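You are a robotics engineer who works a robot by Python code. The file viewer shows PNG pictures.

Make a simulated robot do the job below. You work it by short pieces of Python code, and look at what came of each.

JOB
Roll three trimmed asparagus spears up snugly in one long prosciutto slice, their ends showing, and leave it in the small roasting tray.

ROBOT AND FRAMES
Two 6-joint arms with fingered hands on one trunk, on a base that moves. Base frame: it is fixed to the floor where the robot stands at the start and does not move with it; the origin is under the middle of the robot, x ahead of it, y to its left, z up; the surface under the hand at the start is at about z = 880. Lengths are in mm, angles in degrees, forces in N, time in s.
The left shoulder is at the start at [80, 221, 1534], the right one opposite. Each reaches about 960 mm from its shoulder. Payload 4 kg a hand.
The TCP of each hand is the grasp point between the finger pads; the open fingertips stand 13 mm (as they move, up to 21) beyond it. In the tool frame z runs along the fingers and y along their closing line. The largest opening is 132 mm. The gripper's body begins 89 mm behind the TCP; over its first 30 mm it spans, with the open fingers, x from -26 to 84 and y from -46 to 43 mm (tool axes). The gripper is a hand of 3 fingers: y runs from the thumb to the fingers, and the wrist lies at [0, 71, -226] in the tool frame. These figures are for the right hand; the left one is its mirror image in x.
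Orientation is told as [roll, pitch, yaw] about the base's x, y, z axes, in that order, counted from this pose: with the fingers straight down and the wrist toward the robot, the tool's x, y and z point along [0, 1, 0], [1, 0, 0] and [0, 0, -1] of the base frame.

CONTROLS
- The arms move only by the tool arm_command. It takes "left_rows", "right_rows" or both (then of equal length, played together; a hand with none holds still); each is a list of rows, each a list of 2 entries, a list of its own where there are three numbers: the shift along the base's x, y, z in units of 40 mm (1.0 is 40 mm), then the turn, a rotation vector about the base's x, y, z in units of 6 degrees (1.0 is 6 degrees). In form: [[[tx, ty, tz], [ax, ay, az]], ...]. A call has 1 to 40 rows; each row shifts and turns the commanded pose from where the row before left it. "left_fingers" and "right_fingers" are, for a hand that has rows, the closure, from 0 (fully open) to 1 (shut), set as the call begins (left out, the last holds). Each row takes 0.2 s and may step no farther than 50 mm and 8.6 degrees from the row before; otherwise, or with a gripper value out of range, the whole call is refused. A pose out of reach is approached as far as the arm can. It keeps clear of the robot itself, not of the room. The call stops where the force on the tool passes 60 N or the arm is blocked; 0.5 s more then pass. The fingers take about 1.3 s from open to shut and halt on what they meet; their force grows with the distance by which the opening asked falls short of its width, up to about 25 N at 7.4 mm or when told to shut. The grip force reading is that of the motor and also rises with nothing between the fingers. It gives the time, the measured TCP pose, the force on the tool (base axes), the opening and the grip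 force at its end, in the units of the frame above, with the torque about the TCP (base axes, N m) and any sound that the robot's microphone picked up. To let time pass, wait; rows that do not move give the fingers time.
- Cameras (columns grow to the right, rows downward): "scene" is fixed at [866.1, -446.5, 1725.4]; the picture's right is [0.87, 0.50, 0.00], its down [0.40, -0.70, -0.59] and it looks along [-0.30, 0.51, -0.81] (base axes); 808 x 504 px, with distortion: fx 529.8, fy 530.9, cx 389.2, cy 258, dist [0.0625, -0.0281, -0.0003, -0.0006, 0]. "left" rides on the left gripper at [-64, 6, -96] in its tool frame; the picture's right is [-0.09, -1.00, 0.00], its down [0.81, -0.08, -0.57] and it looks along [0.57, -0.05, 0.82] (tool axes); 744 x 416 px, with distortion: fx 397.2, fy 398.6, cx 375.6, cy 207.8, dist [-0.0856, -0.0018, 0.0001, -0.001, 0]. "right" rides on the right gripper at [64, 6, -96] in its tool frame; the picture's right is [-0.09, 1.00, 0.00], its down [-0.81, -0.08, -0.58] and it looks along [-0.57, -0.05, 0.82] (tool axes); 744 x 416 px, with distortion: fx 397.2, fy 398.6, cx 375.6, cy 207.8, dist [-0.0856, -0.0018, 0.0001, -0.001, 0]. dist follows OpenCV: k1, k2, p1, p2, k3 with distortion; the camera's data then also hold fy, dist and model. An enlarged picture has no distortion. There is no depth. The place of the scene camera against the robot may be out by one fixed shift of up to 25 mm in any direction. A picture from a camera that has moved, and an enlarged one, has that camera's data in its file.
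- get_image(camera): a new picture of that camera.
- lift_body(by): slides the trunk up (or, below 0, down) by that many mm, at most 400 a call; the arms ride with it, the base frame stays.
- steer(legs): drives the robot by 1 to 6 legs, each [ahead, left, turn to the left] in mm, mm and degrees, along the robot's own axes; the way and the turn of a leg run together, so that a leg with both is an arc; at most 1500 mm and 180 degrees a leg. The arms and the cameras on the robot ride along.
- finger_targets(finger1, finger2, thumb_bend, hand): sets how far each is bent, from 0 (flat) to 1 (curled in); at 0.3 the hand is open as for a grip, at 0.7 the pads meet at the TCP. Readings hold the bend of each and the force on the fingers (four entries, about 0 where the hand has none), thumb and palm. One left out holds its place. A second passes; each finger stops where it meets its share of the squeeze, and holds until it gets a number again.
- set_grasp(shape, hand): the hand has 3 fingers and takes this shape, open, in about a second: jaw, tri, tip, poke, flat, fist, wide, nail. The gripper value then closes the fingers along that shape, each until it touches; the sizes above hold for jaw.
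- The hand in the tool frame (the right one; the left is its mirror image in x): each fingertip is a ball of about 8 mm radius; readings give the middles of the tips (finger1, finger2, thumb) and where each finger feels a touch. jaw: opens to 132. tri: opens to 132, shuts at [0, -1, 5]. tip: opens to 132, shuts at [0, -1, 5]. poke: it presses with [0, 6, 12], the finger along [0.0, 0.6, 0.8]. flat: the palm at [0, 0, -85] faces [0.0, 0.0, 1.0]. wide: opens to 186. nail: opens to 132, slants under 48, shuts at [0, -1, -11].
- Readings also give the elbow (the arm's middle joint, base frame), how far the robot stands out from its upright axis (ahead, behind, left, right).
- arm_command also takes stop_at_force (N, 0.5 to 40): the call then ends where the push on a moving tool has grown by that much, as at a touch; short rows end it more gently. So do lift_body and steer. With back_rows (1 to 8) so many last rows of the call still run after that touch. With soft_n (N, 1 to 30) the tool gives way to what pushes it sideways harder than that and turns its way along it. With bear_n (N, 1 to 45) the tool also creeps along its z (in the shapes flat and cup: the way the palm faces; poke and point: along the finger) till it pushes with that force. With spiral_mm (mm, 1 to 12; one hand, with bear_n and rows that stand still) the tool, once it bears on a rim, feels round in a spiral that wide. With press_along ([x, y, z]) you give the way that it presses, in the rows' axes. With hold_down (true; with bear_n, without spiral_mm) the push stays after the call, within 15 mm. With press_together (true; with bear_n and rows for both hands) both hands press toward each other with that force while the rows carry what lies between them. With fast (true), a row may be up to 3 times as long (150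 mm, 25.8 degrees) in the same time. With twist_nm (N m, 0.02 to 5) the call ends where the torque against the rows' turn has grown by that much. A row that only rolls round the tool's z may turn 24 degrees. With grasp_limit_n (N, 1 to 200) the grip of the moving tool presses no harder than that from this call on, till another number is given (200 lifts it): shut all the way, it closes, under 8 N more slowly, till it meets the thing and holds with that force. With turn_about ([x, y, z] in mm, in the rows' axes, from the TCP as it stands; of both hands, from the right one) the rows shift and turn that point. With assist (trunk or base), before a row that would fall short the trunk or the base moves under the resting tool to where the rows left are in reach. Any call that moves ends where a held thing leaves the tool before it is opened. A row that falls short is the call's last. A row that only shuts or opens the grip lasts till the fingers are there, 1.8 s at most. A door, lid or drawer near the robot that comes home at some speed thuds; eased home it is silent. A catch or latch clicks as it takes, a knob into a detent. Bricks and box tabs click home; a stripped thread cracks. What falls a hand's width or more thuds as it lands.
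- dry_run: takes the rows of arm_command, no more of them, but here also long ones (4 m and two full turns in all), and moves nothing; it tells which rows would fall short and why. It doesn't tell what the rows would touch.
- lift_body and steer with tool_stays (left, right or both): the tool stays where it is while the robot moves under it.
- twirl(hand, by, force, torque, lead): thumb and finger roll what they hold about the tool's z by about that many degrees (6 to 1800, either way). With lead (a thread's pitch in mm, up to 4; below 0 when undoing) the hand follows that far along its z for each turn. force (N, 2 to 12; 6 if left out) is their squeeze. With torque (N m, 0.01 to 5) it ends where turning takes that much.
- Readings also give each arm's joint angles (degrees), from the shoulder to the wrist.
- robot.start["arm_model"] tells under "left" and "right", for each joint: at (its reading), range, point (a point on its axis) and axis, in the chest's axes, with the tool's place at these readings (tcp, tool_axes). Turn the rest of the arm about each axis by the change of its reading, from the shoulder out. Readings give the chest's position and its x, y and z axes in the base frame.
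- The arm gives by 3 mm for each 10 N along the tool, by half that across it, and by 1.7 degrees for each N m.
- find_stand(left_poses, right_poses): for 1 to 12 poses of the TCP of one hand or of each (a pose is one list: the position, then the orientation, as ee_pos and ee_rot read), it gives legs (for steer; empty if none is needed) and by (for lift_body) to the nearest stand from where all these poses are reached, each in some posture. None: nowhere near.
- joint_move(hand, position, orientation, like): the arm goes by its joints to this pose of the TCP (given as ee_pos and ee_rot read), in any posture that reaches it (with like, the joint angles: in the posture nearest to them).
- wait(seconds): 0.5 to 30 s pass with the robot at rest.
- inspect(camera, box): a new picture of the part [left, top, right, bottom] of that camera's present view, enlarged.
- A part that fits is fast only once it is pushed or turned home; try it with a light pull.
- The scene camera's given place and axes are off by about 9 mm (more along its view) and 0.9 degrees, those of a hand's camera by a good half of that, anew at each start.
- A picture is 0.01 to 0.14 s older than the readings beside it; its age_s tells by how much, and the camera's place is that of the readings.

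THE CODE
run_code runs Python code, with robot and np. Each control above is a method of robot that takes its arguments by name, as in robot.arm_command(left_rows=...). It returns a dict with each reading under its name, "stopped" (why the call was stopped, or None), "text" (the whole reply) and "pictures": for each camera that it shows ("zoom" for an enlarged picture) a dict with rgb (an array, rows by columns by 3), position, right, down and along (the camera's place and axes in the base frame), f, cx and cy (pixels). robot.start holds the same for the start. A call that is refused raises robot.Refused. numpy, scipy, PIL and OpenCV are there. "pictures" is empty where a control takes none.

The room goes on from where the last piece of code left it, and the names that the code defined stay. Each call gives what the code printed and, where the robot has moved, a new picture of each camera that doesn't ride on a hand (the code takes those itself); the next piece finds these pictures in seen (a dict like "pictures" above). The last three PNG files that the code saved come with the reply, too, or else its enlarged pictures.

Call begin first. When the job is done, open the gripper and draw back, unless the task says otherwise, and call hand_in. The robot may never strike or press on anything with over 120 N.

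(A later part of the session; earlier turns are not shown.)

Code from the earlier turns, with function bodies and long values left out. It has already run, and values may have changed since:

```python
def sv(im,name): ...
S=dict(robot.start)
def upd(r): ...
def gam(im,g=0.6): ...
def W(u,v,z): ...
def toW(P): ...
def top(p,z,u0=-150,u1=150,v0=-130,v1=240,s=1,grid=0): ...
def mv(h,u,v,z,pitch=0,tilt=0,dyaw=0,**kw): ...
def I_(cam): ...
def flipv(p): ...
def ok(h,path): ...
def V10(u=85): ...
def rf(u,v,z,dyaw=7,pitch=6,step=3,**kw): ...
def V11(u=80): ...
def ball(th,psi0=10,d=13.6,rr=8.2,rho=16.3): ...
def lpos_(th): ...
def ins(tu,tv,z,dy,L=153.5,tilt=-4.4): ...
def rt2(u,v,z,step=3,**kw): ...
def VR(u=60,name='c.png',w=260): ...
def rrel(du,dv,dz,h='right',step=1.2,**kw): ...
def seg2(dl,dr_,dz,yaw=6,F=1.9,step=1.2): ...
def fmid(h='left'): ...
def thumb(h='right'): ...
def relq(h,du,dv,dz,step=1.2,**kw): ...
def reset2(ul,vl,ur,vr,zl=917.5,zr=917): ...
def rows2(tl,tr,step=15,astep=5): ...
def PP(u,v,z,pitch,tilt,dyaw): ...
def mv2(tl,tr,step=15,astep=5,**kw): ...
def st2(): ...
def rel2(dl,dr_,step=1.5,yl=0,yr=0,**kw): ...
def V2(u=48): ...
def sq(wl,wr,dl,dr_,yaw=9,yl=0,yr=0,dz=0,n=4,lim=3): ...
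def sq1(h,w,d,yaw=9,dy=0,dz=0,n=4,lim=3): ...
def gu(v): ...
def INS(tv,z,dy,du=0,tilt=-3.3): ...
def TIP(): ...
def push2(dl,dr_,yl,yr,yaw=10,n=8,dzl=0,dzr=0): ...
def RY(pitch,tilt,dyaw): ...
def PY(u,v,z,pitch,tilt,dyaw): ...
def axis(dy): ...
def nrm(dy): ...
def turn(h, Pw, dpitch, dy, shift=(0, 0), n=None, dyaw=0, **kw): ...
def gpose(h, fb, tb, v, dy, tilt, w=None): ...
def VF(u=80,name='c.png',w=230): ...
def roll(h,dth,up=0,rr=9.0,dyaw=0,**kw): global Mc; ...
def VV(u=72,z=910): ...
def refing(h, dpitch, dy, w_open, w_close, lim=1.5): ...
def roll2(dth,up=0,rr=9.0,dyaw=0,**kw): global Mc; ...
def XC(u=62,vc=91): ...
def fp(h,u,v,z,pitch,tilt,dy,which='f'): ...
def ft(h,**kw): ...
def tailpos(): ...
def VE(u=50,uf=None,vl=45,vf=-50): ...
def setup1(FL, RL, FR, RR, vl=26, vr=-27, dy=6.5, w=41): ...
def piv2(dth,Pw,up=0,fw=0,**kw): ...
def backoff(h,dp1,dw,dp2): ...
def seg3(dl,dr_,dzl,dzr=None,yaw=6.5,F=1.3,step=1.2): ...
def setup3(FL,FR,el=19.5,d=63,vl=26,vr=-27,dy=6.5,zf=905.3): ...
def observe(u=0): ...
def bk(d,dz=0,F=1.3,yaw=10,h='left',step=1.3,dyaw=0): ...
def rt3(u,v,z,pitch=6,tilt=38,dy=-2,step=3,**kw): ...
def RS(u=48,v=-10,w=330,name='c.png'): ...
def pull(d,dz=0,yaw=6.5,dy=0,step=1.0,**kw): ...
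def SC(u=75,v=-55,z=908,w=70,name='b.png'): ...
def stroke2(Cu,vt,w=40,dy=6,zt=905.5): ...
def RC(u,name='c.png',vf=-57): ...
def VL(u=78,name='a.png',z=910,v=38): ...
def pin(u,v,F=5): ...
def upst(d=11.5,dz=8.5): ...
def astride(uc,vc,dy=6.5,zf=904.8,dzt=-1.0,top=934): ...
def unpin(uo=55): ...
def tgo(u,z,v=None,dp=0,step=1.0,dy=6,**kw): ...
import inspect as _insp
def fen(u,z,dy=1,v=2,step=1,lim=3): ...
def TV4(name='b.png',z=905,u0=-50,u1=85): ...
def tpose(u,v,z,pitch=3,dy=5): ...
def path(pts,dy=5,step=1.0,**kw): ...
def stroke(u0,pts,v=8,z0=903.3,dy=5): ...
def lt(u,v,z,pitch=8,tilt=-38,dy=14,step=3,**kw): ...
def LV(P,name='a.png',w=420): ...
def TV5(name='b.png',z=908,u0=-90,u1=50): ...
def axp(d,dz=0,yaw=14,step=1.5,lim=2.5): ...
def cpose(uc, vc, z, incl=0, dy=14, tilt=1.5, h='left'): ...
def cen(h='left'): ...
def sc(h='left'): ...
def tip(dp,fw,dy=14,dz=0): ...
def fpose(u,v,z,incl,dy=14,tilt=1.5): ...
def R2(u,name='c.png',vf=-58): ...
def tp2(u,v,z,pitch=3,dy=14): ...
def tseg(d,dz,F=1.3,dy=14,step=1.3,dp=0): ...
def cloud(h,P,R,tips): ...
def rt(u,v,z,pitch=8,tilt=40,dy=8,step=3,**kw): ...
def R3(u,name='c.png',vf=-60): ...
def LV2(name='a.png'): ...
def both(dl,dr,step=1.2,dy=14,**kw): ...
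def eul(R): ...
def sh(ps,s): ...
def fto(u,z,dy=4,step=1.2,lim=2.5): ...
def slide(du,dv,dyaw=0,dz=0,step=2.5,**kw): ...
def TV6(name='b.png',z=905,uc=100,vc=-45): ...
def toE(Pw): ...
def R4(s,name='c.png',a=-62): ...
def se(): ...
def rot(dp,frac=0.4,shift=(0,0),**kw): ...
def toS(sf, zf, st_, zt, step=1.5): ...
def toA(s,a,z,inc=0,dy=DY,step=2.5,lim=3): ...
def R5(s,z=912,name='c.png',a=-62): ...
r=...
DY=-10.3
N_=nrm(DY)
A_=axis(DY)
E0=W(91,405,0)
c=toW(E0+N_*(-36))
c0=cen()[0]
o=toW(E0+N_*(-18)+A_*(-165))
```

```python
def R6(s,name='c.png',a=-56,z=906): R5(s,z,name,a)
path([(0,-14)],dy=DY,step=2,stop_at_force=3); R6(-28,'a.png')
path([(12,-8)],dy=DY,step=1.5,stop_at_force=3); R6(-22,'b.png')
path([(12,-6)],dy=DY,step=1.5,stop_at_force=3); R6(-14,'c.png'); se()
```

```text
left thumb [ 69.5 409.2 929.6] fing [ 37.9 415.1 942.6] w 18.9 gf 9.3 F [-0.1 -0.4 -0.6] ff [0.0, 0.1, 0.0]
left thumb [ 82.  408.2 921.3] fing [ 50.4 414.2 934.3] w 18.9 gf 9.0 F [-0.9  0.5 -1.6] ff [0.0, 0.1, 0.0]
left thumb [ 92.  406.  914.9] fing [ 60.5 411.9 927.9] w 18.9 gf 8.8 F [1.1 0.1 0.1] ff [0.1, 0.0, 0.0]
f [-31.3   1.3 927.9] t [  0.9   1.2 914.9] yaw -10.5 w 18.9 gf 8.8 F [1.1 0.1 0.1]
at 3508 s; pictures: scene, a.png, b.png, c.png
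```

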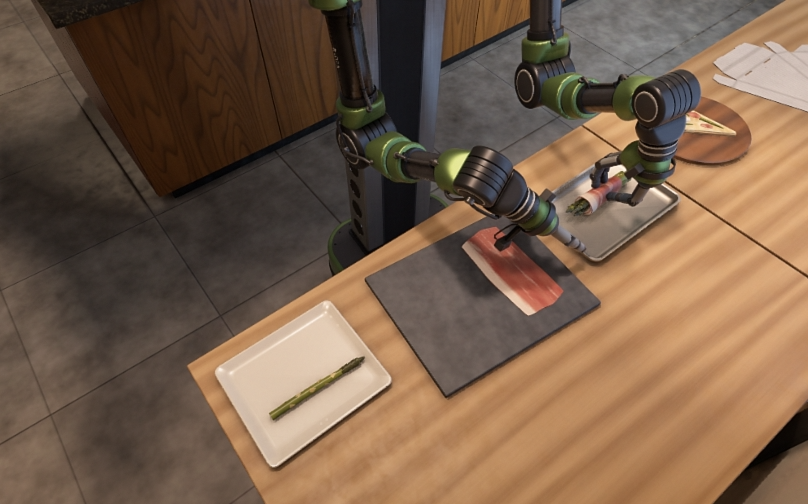

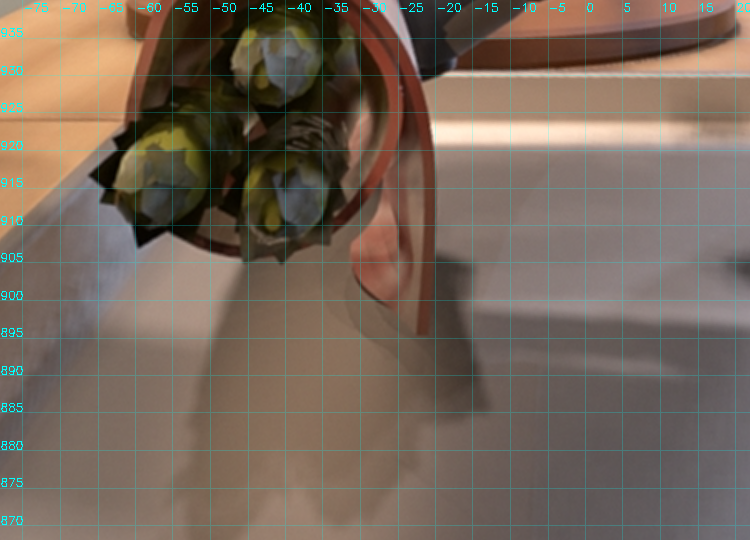

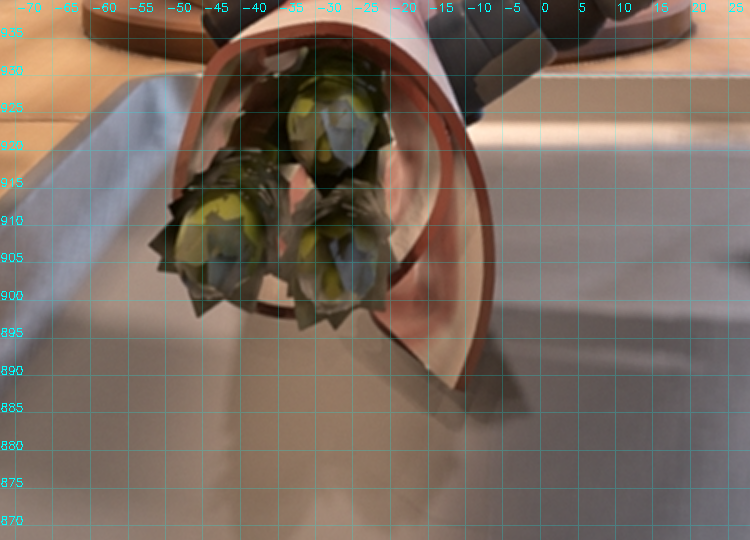

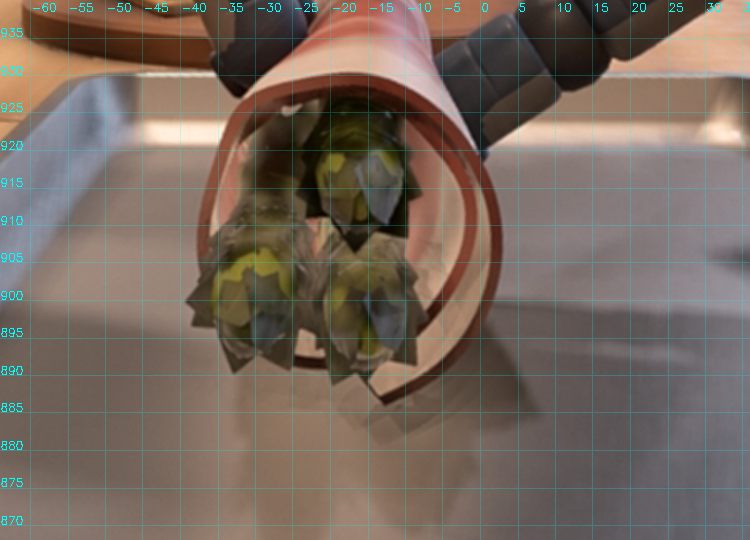

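```python
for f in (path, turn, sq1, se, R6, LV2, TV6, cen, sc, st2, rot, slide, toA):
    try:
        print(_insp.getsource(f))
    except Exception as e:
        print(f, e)
se()
R6(-18,'a1.png'); LV2('a2.png'); TV6('a3.png',z=900,uc=91,vc=405)
```

```text
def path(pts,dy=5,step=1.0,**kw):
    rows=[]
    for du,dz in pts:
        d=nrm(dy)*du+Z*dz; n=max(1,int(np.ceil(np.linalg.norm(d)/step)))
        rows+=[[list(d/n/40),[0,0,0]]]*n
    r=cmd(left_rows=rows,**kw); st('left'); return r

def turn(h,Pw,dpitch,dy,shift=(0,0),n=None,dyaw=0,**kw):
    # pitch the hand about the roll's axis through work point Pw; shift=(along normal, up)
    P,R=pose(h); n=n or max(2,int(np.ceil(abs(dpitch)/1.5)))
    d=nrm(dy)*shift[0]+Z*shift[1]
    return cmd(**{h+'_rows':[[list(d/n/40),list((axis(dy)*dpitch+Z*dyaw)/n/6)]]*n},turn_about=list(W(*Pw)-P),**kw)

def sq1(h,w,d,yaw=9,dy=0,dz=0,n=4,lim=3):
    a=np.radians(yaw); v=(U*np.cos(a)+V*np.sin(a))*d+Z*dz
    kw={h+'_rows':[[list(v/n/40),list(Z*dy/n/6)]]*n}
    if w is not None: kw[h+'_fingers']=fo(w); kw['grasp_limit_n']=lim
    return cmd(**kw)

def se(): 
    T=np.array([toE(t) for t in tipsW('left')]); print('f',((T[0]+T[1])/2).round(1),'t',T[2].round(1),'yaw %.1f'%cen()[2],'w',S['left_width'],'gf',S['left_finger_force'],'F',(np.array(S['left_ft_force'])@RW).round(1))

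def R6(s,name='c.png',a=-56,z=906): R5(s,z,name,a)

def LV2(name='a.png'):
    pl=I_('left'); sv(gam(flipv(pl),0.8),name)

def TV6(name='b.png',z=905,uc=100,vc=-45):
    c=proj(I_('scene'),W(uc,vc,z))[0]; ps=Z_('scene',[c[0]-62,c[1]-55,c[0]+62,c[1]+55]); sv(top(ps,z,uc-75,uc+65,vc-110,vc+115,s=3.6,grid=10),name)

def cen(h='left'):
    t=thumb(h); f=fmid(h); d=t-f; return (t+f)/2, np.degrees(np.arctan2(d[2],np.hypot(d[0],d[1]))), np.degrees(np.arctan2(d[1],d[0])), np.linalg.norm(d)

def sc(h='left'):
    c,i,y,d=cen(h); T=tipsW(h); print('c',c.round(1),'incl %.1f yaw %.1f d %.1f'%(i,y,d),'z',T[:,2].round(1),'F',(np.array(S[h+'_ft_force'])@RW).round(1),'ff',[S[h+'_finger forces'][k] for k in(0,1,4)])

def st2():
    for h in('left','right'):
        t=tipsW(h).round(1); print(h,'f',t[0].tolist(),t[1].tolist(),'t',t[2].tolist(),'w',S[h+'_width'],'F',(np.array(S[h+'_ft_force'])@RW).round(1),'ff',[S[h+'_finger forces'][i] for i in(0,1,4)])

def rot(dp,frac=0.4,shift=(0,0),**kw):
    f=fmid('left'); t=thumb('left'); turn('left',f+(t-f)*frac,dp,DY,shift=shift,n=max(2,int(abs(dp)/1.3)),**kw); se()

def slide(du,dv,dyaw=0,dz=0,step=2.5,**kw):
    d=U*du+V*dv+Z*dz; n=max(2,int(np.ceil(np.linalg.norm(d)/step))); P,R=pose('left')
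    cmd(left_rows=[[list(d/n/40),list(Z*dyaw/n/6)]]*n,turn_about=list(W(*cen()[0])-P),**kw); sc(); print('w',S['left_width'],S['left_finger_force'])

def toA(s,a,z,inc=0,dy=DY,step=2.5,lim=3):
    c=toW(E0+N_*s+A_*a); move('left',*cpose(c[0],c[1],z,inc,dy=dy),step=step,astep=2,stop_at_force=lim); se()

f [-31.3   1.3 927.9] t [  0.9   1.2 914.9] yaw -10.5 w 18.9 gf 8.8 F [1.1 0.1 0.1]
at 3508 s; pictures: a1.png, a2.png, a3.png
```

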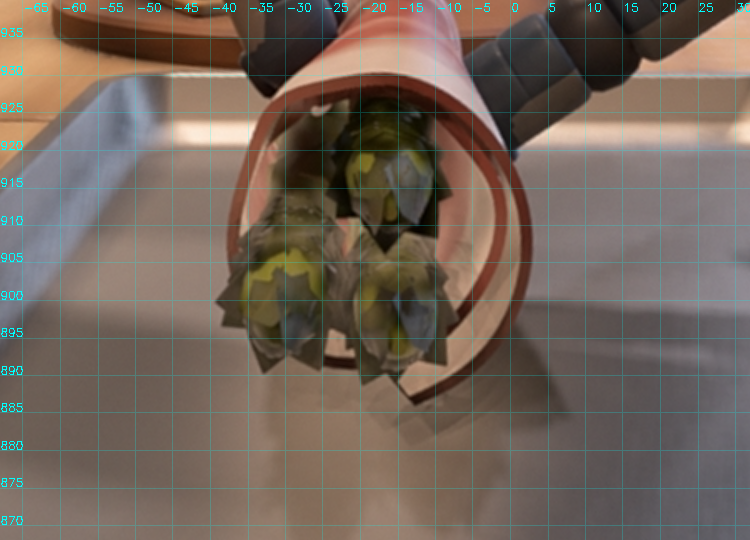

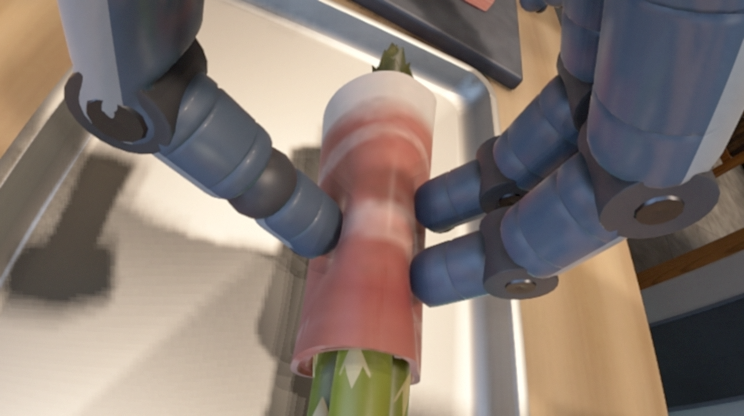

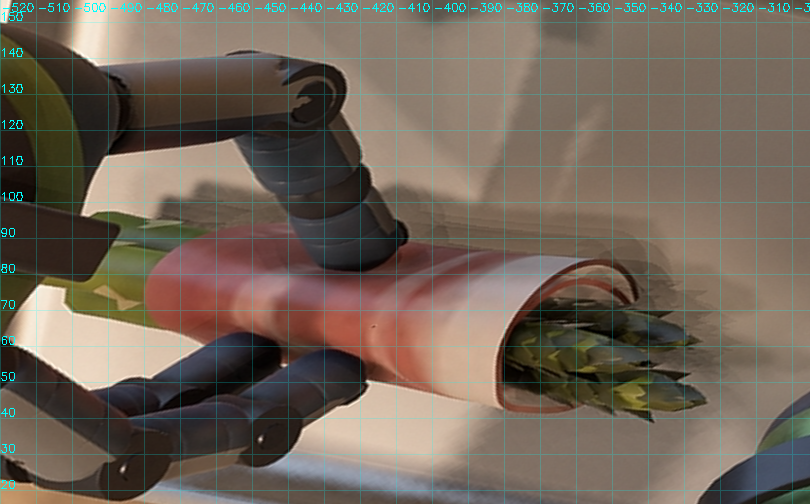

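```python
path([(3,-3)],dy=DY,step=0.8,stop_at_force=3); se()
R6(-15,'a1.png'); LV2('a2.png')
```

```text
left thumb [ 96.6 405.3 911. ] fing [ 65.  411.2 924. ] w 18.9 gf 9.2 F [-1.1 -0.5 -0.6] ff [0.1, 0.1, 0.1]
f [-26.7   1.5 924. ] t [  5.5   1.3 911. ] yaw -10.6 w 18.9 gf 9.2 F [-1.1 -0.5 -0.6]
at 3509 s; pictures: scene, a1.png, a2.png
```

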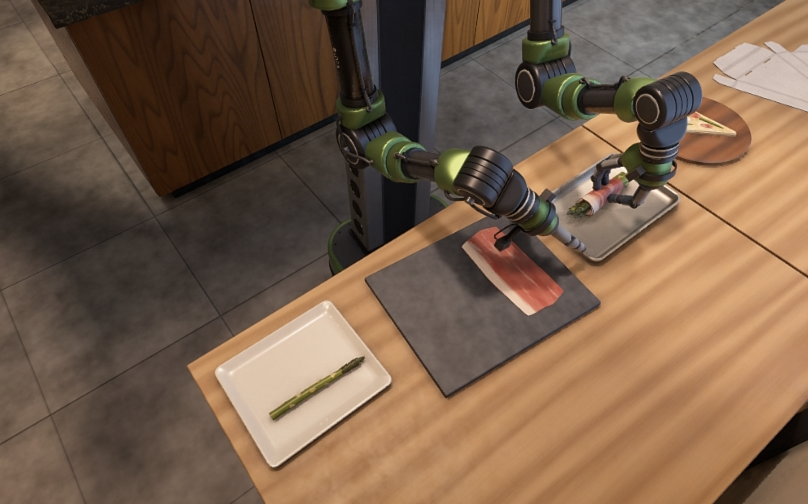

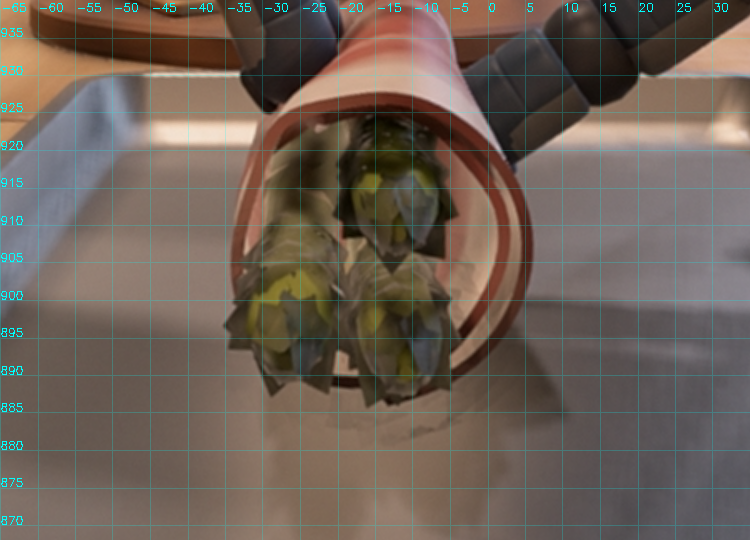

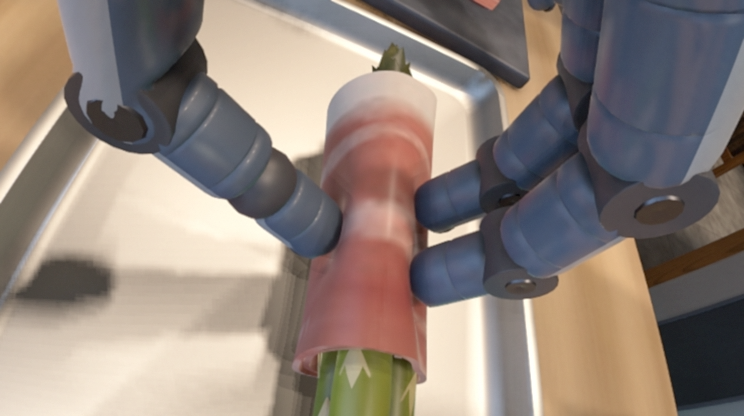

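```python
path([(2.5,-2)],dy=DY,step=0.6,stop_at_force=3); r=robot.wait(seconds=0.6); S.update({k:v for k,v in r.items() if k!='pictures'}); se()
R6(-12,'a1.png'); LV2('a2.png')
```

```text
left thumb [ 98.  404.  908.6] fing [ 66.4 409.9 921.6] w 18.9 gf 8.9 F [ 0.3 -0.9 -0.6] ff [0.1, 0.0, 0.0]
f [-25.    0.4 921.5] t [  7.2   0.3 908.5] yaw -10.5 w 18.9 gf 9.5 F [-0.3  0.3  0.1]
at 3511 s; pictures: scene, a1.png, a2.png
```

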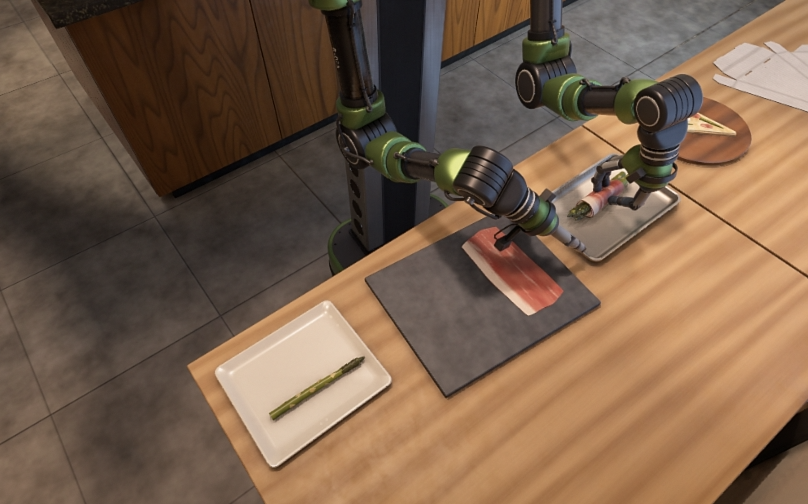

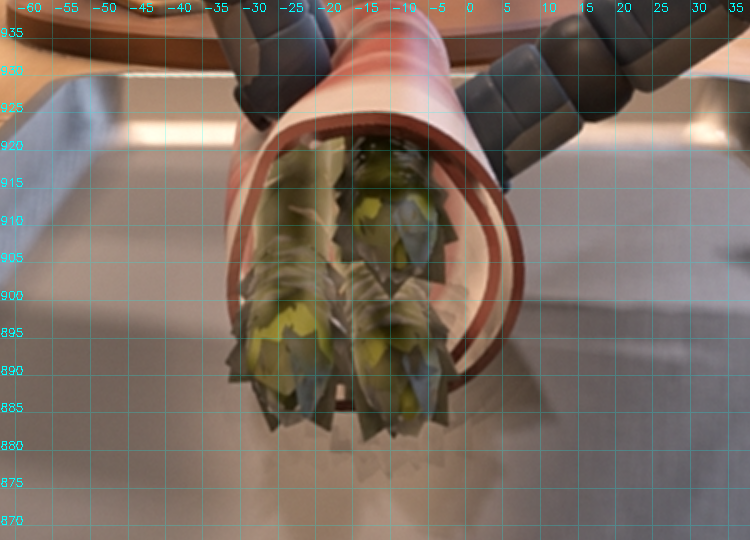

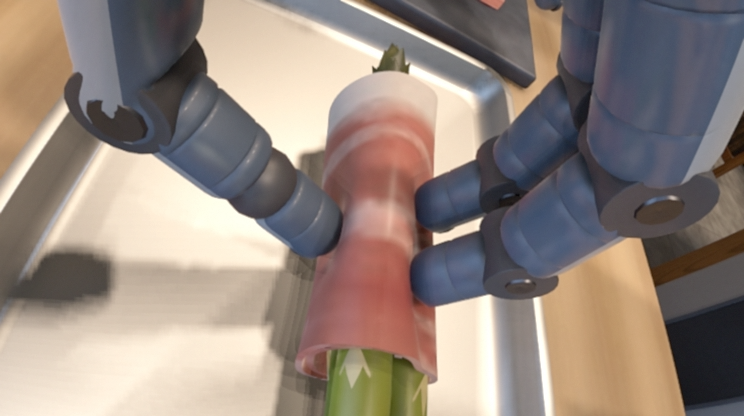

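```python
path([(1.5,-2)],dy=DY,step=0.5,stop_at_force=3); r=robot.wait(seconds=0.6); S.update({k:v for k,v in r.items() if k!='pictures'}); se()
R6(-12,'a1.png'); LV2('a2.png')
```

```text
left thumb [ 99.6 403.1 908.6] fing [ 68.  409.  921.7] w 18.9 gf 8.8 F [-1.3  0.1 -1.2] ff [0.0, 0.0, 0.0]
f [-23.   -0.3 921.4] t [  9.1  -0.4 908.4] yaw -10.5 w 18.9 gf 9.1 F [-1.2  0.2 -0.3]
at 3513 s; pictures: scene, a1.png, a2.png
```

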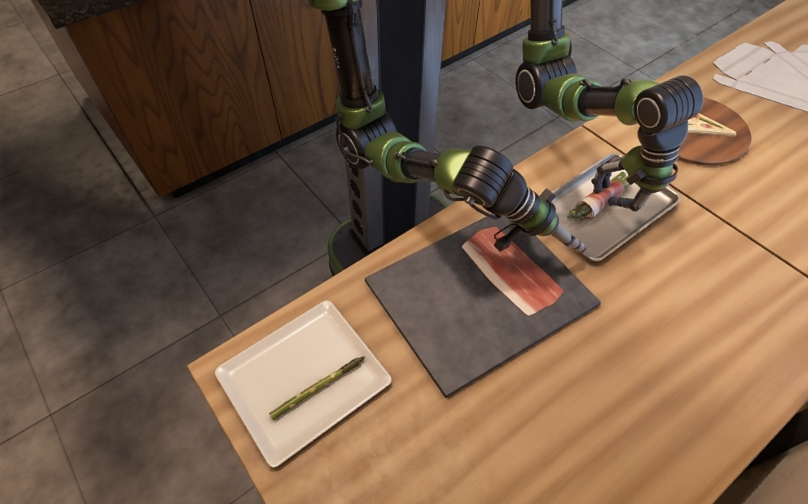

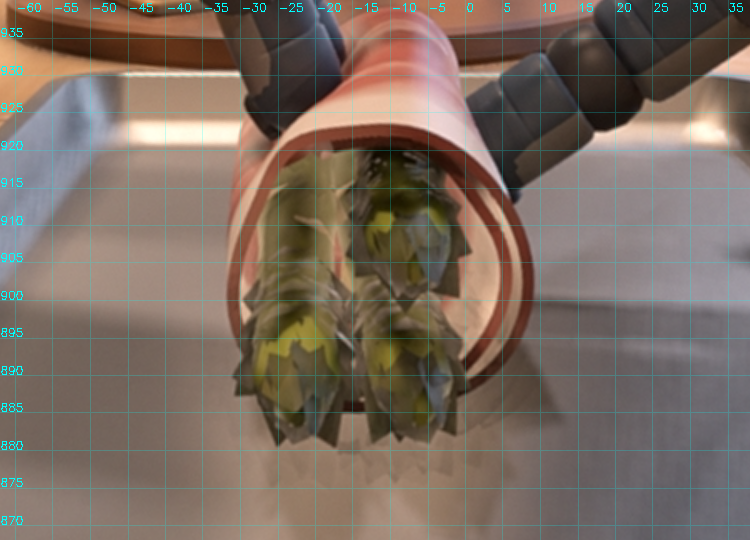

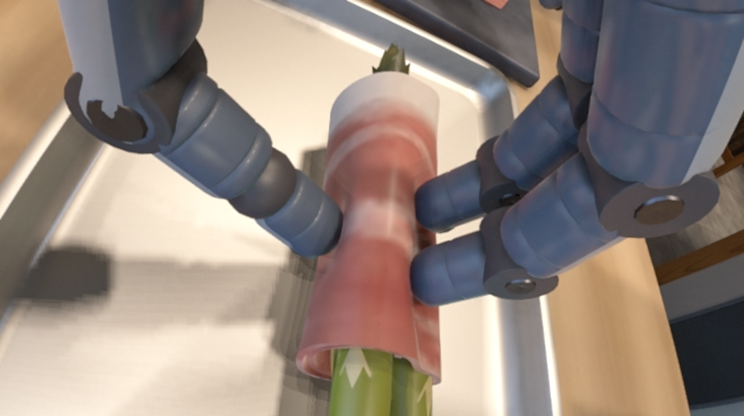

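```python
def TP(s,a,z):
    c=toW(E0+N_*s+A_*a); return np.array([c[0],c[1],z])
turn('left',TP(-7,0,894),-9,DY,shift=(2.5,-2),n=8,stop_at_force=3); se()
R6(-12,'a1.png'); LV2('a2.png')
```

```text
f [-25.3  -0.3 915.6] t [  8.4  -0.4 907.6] yaw -10.4 w 18.9 gf 8.9 F [0.6 0.1 1.5]
at 3516 s; pictures: scene, a1.png, a2.png
```

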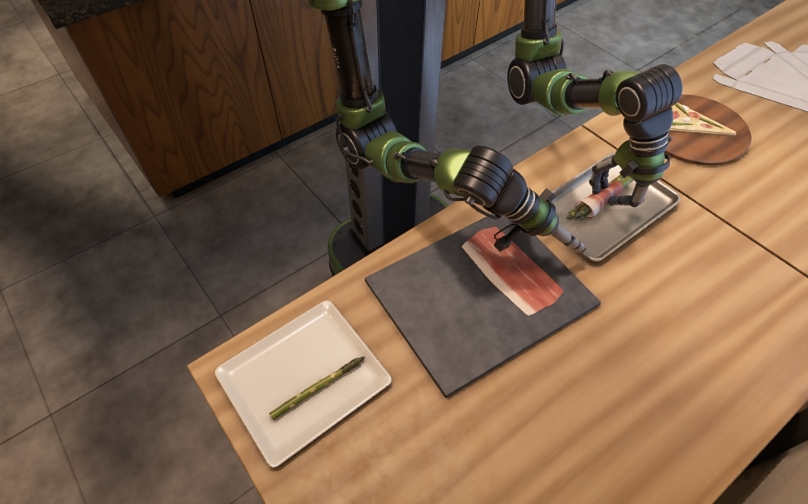

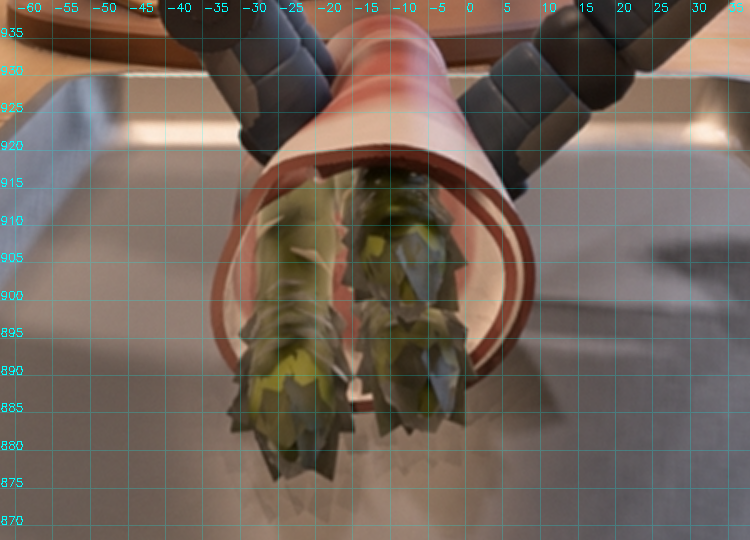

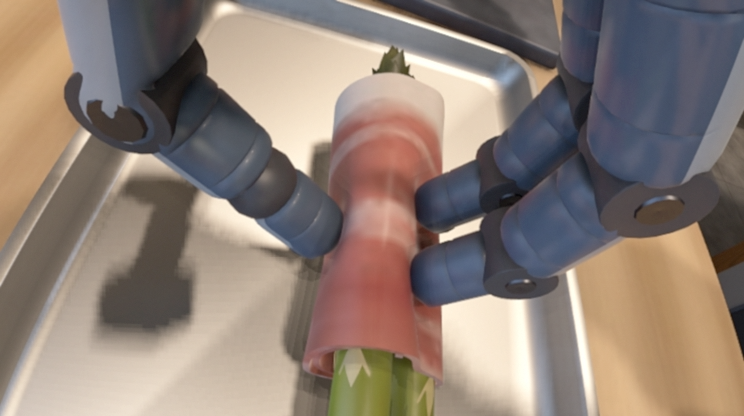

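```python
turn('left',TP(-7,0,893),-8,DY,shift=(-0.5,0),n=8,stop_at_force=3); se()
R6(-12,'a1.png'); LV2('a2.png')
```

```text
f [-27.8   0.1 913.7] t [  6.7  -0.  910.7] yaw -10.5 w 19.1 gf 8.8 F [-0.1 -0.   2.1]
at 3518 s; pictures: scene, a1.png, a2.png
```

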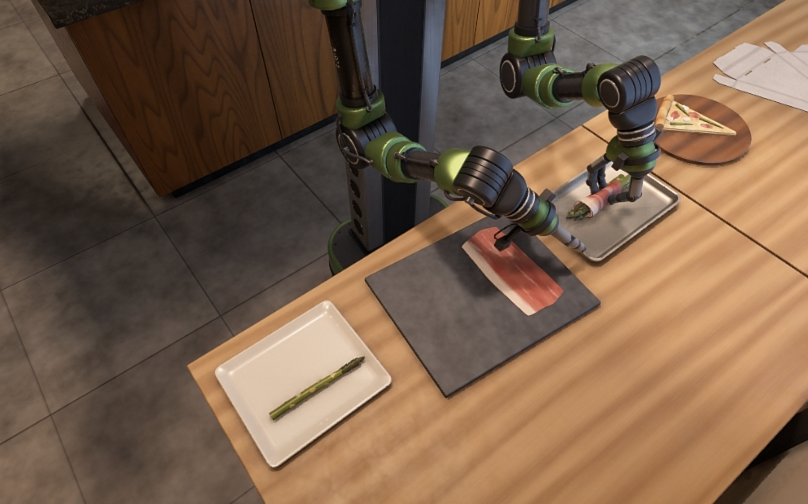

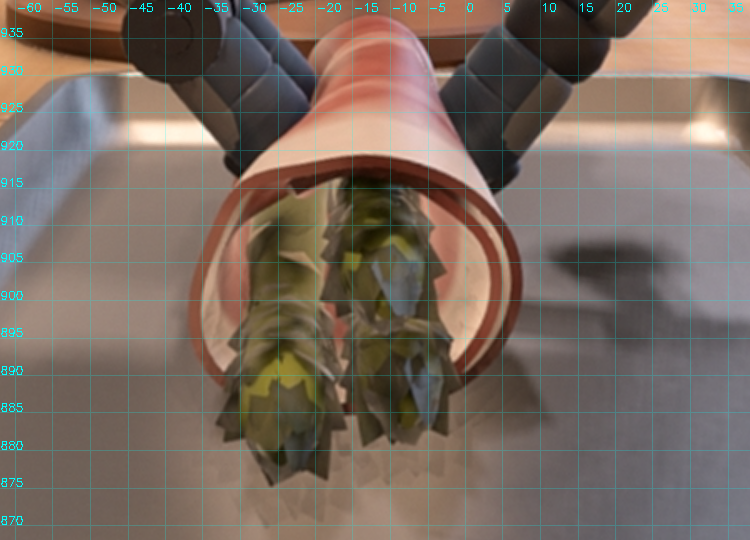

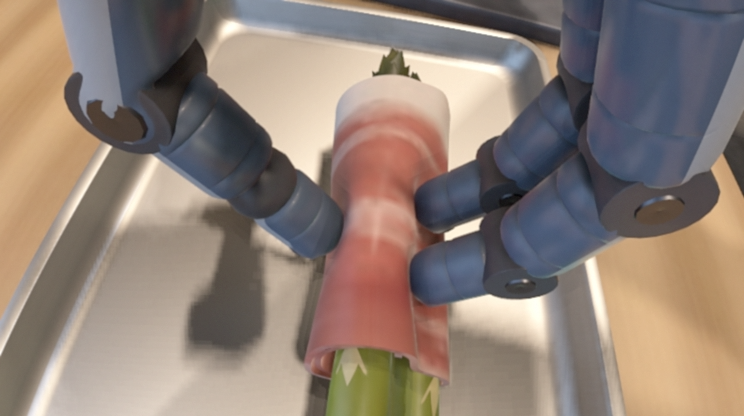

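```python
turn('left',TP(-8,0,893),-5,DY,shift=(-2.0,-0.3),n=8,stop_at_force=3); se()
R6(-12,'a1.png'); LV2('a2.png')
```

```text
f [-30.9  -0.4 912.1] t [  3.8  -0.6 911.9] yaw -10.6 w 19.1 gf 9.1 F [0.3 1.  1.4]
at 3520 s; pictures: scene, a1.png, a2.png
```

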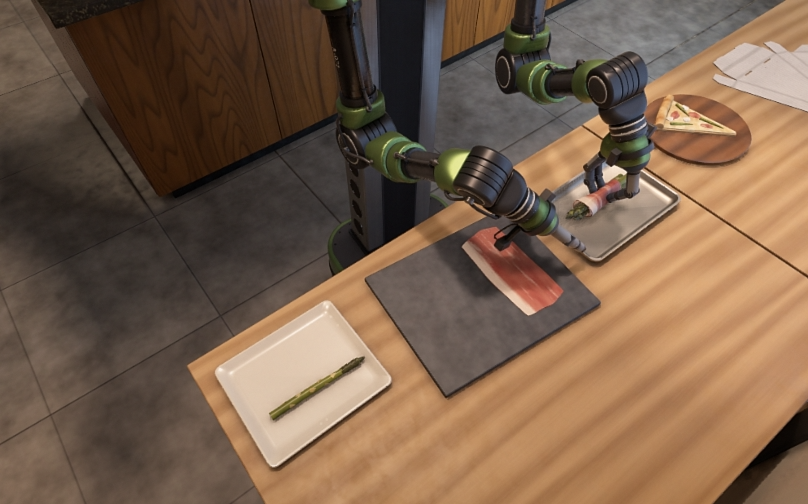

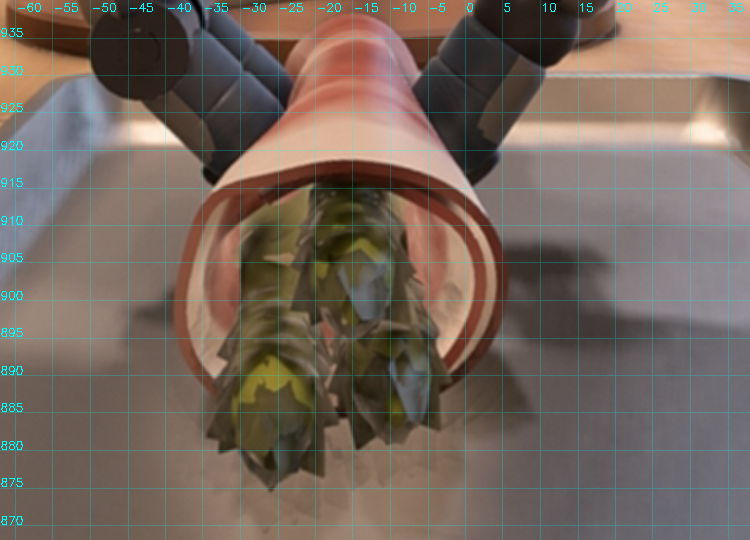

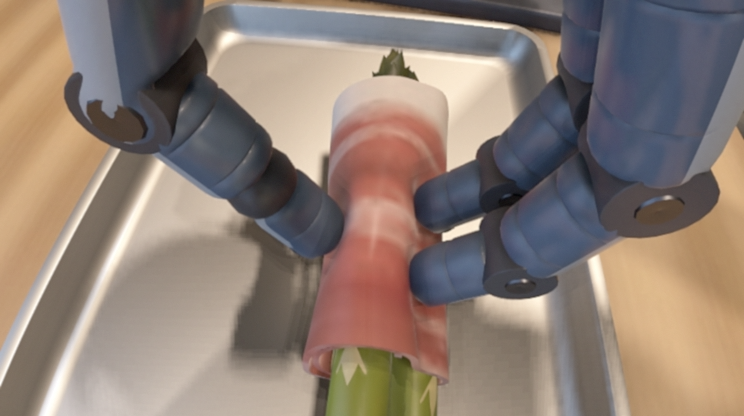

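```python
path([(-2,-0.5)],dy=DY,step=0.5,stop_at_force=3); se()
R6(-14,'a1.png'); LV2('a2.png'); TV6('a3.png',z=900,uc=80,vc=405)
```

```text
left thumb [ 92.2 405.4 911.1] fing [ 58.2 411.8 911.3] w 19.1 gf 9.1 F [-0.   0.1  2.1] ff [0.0, 0.0, 0.1]
f [-33.5   0.8 911.3] t [  1.1   0.6 911.1] yaw -10.6 w 19.1 gf 9.1 F [-0.   0.1  2.1]
at 3521 s; pictures: scene, a1.png, a2.png, a3.png
```

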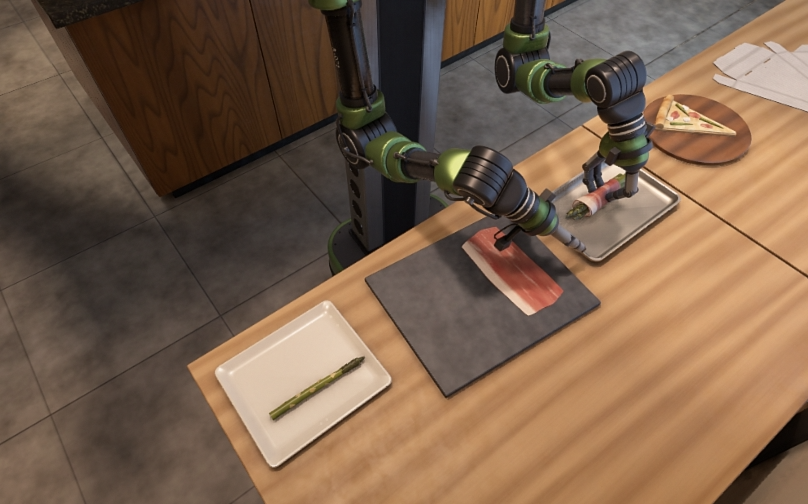

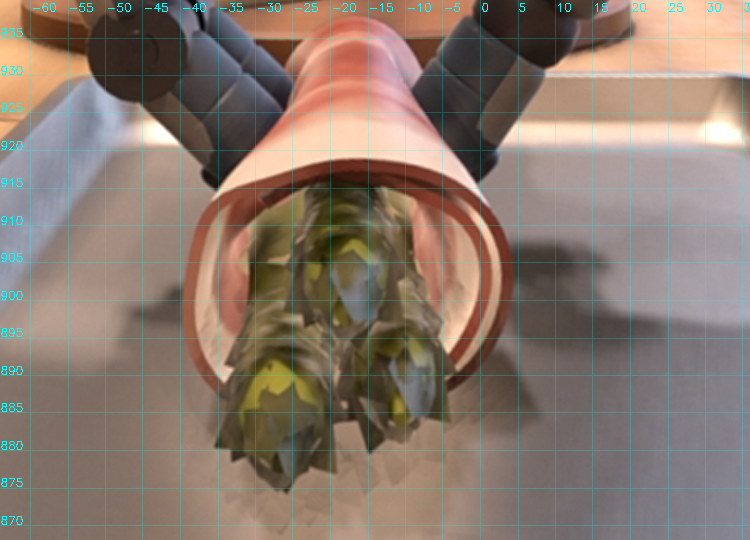

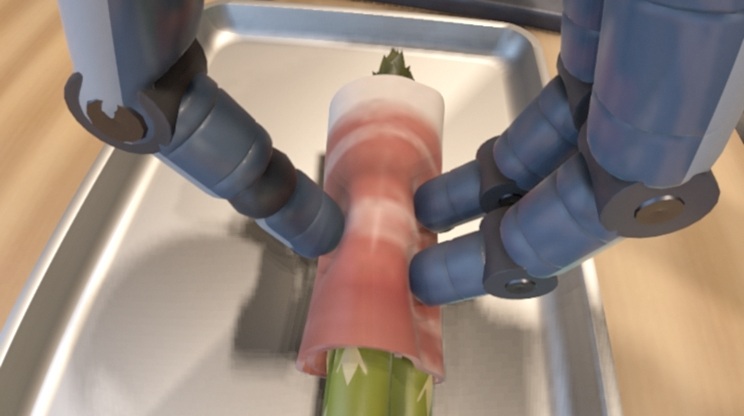

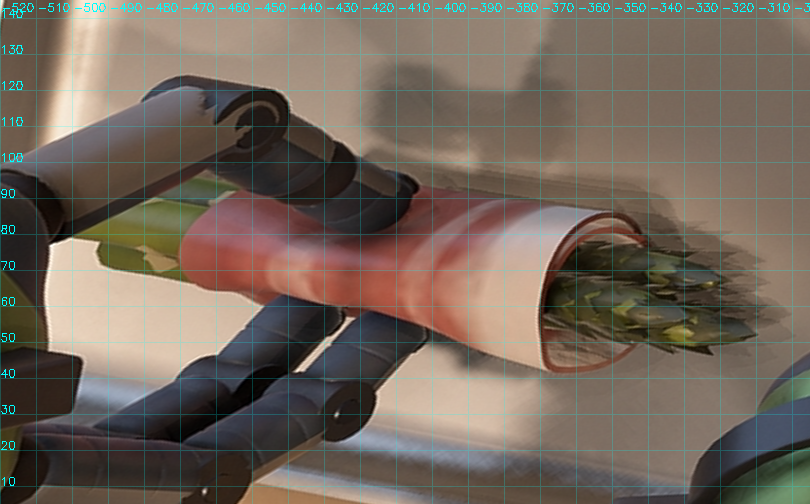

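```python
sq1('left',25,0,yaw=DY,dz=0,n=5,lim=3); se()
R6(-16,'a1.png')
sq1('left',32,0,yaw=DY,dz=0,n=5,lim=3); se()
R6(-16,'a2.png'); LV2('a3.png')
```

```text
f [-35.7   0.5 910.7] t [  2.7   0.2 911. ] yaw -10.8 w 22.7 gf 1.5 F [-0.2 -2.4  0.5]
f [-40.3  -0.2 910.7] t [  8.   -0.  910.2] yaw -10.1 w 32.7 gf 0.1 F [ 0.3 -0.8 -0.1]
at 3524 s; pictures: scene, a1.png, a2.png, a3.png
```

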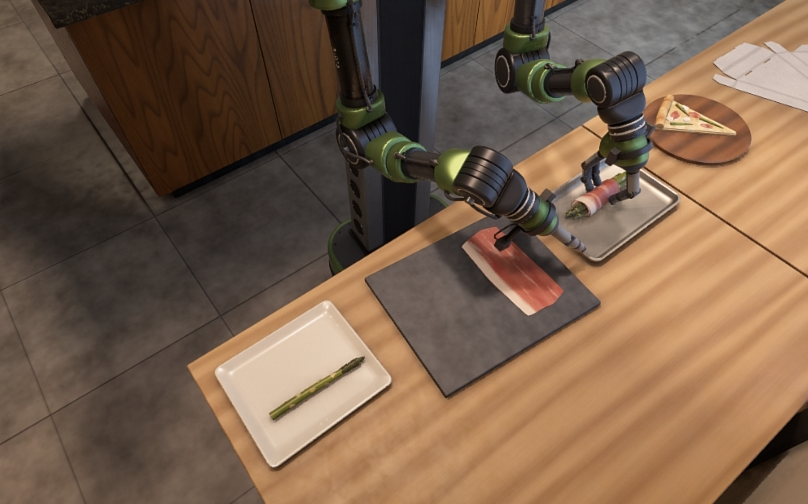

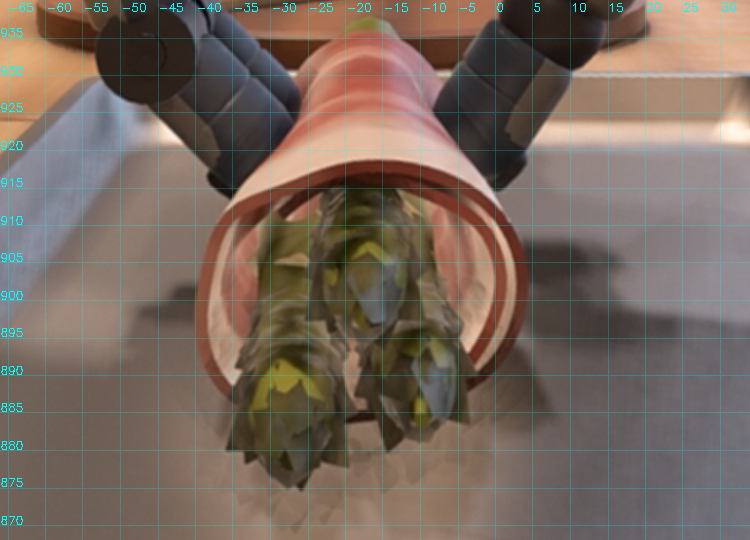

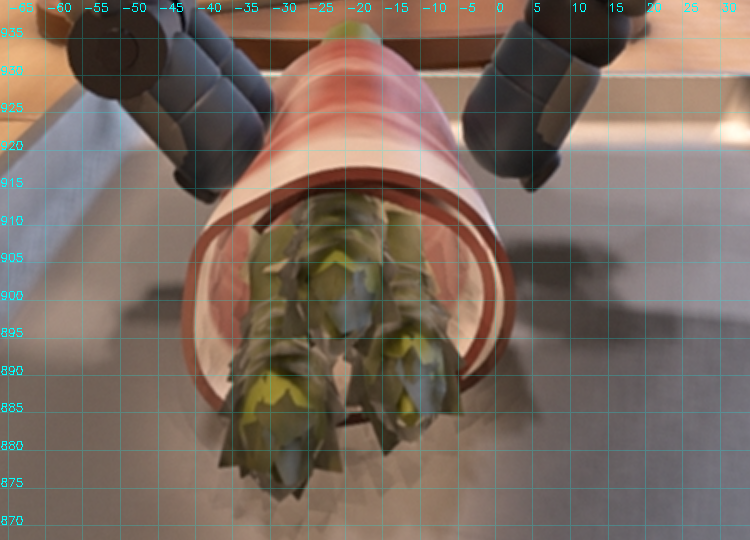

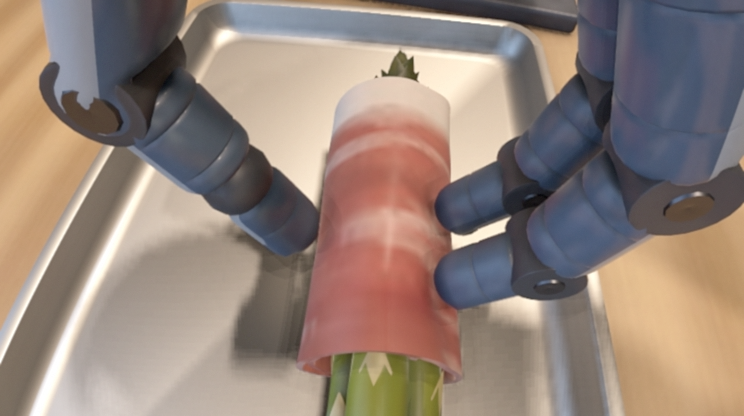

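```python
sq1('left',42,0,yaw=DY,dz=0,n=5,lim=3); se()
R6(-18,'a1.png')
sq1('left',58,-2,yaw=DY,dz=0,n=5,lim=3); se()
r=robot.wait(seconds=2)
R6(-18,'a2.png'); LV2('a3.png')
```

```text
f [-46.   -0.1 910.6] t [ 13.1  -0.4 909.4] yaw -10.6 w 42.0 gf 0.1 F [ 0.1  0.2 -1.3]
f [-57.2  -0.5 912.6] t [ 17.5  -0.6 911.7] yaw -10.4 w 57.4 gf 0.1 F [-0.4  0.7  0.2]
at 3529 s; pictures: scene, a1.png, a2.png, a3.png
```

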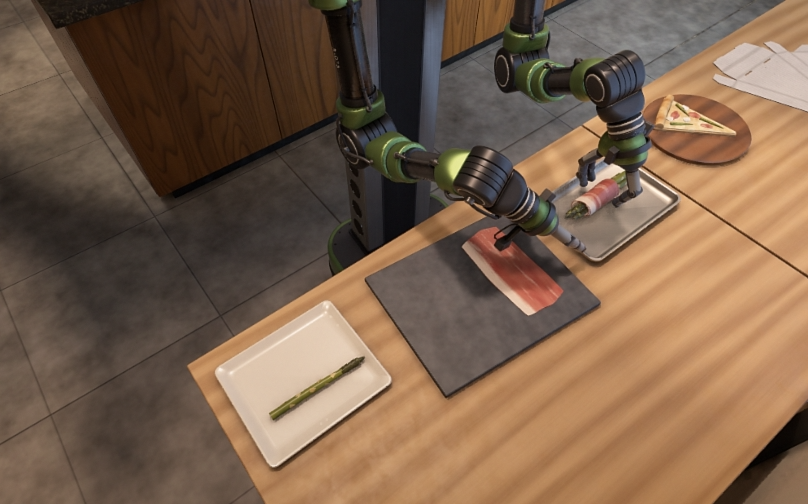

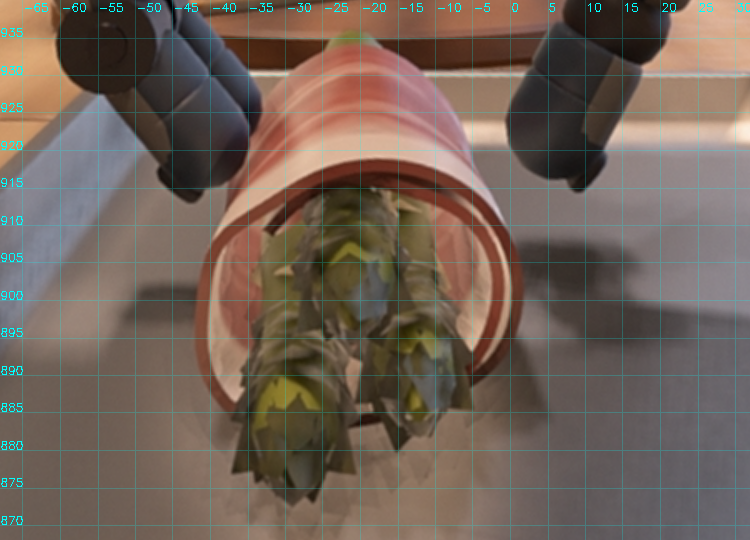

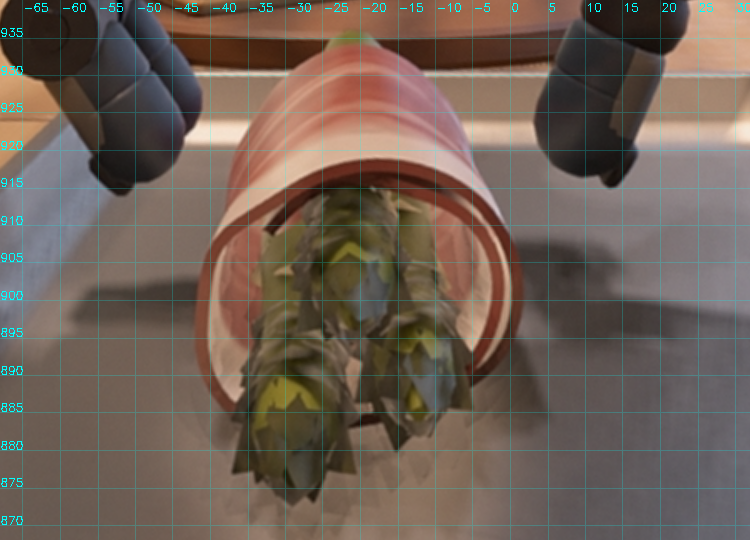

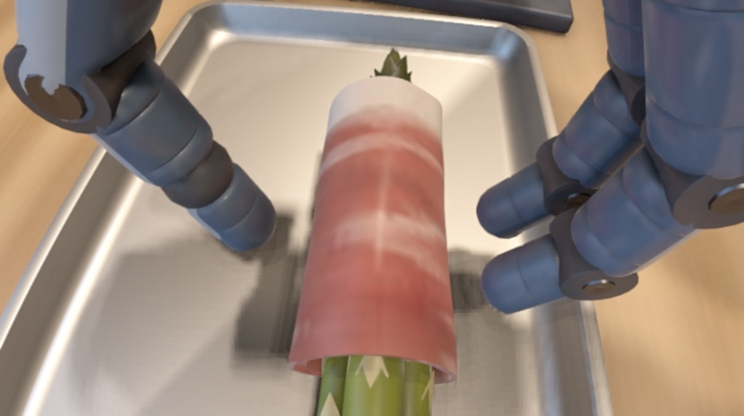

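```python
path([(0,55)],dy=DY,step=6,stop_at_force=4); se()
R6(-18,'a1.png'); LV2('a2.png'); TV6('a3.png',z=900,uc=75,vc=410)
```

```text
left thumb [109.4 400.8 968. ] fing [ 35.9 414.3 968.9] w 57.4 gf 0.0 F [ 0.2  1.2 -0.2] ff [0.0, 0.0, 0.0]
f [-55.9  -0.7 968.9] t [ 18.8  -0.9 968. ] yaw -10.4 w 57.4 gf 0.0 F [ 0.2  1.2 -0.2]
at 3532 s; pictures: scene, a1.png, a2.png, a3.png
```

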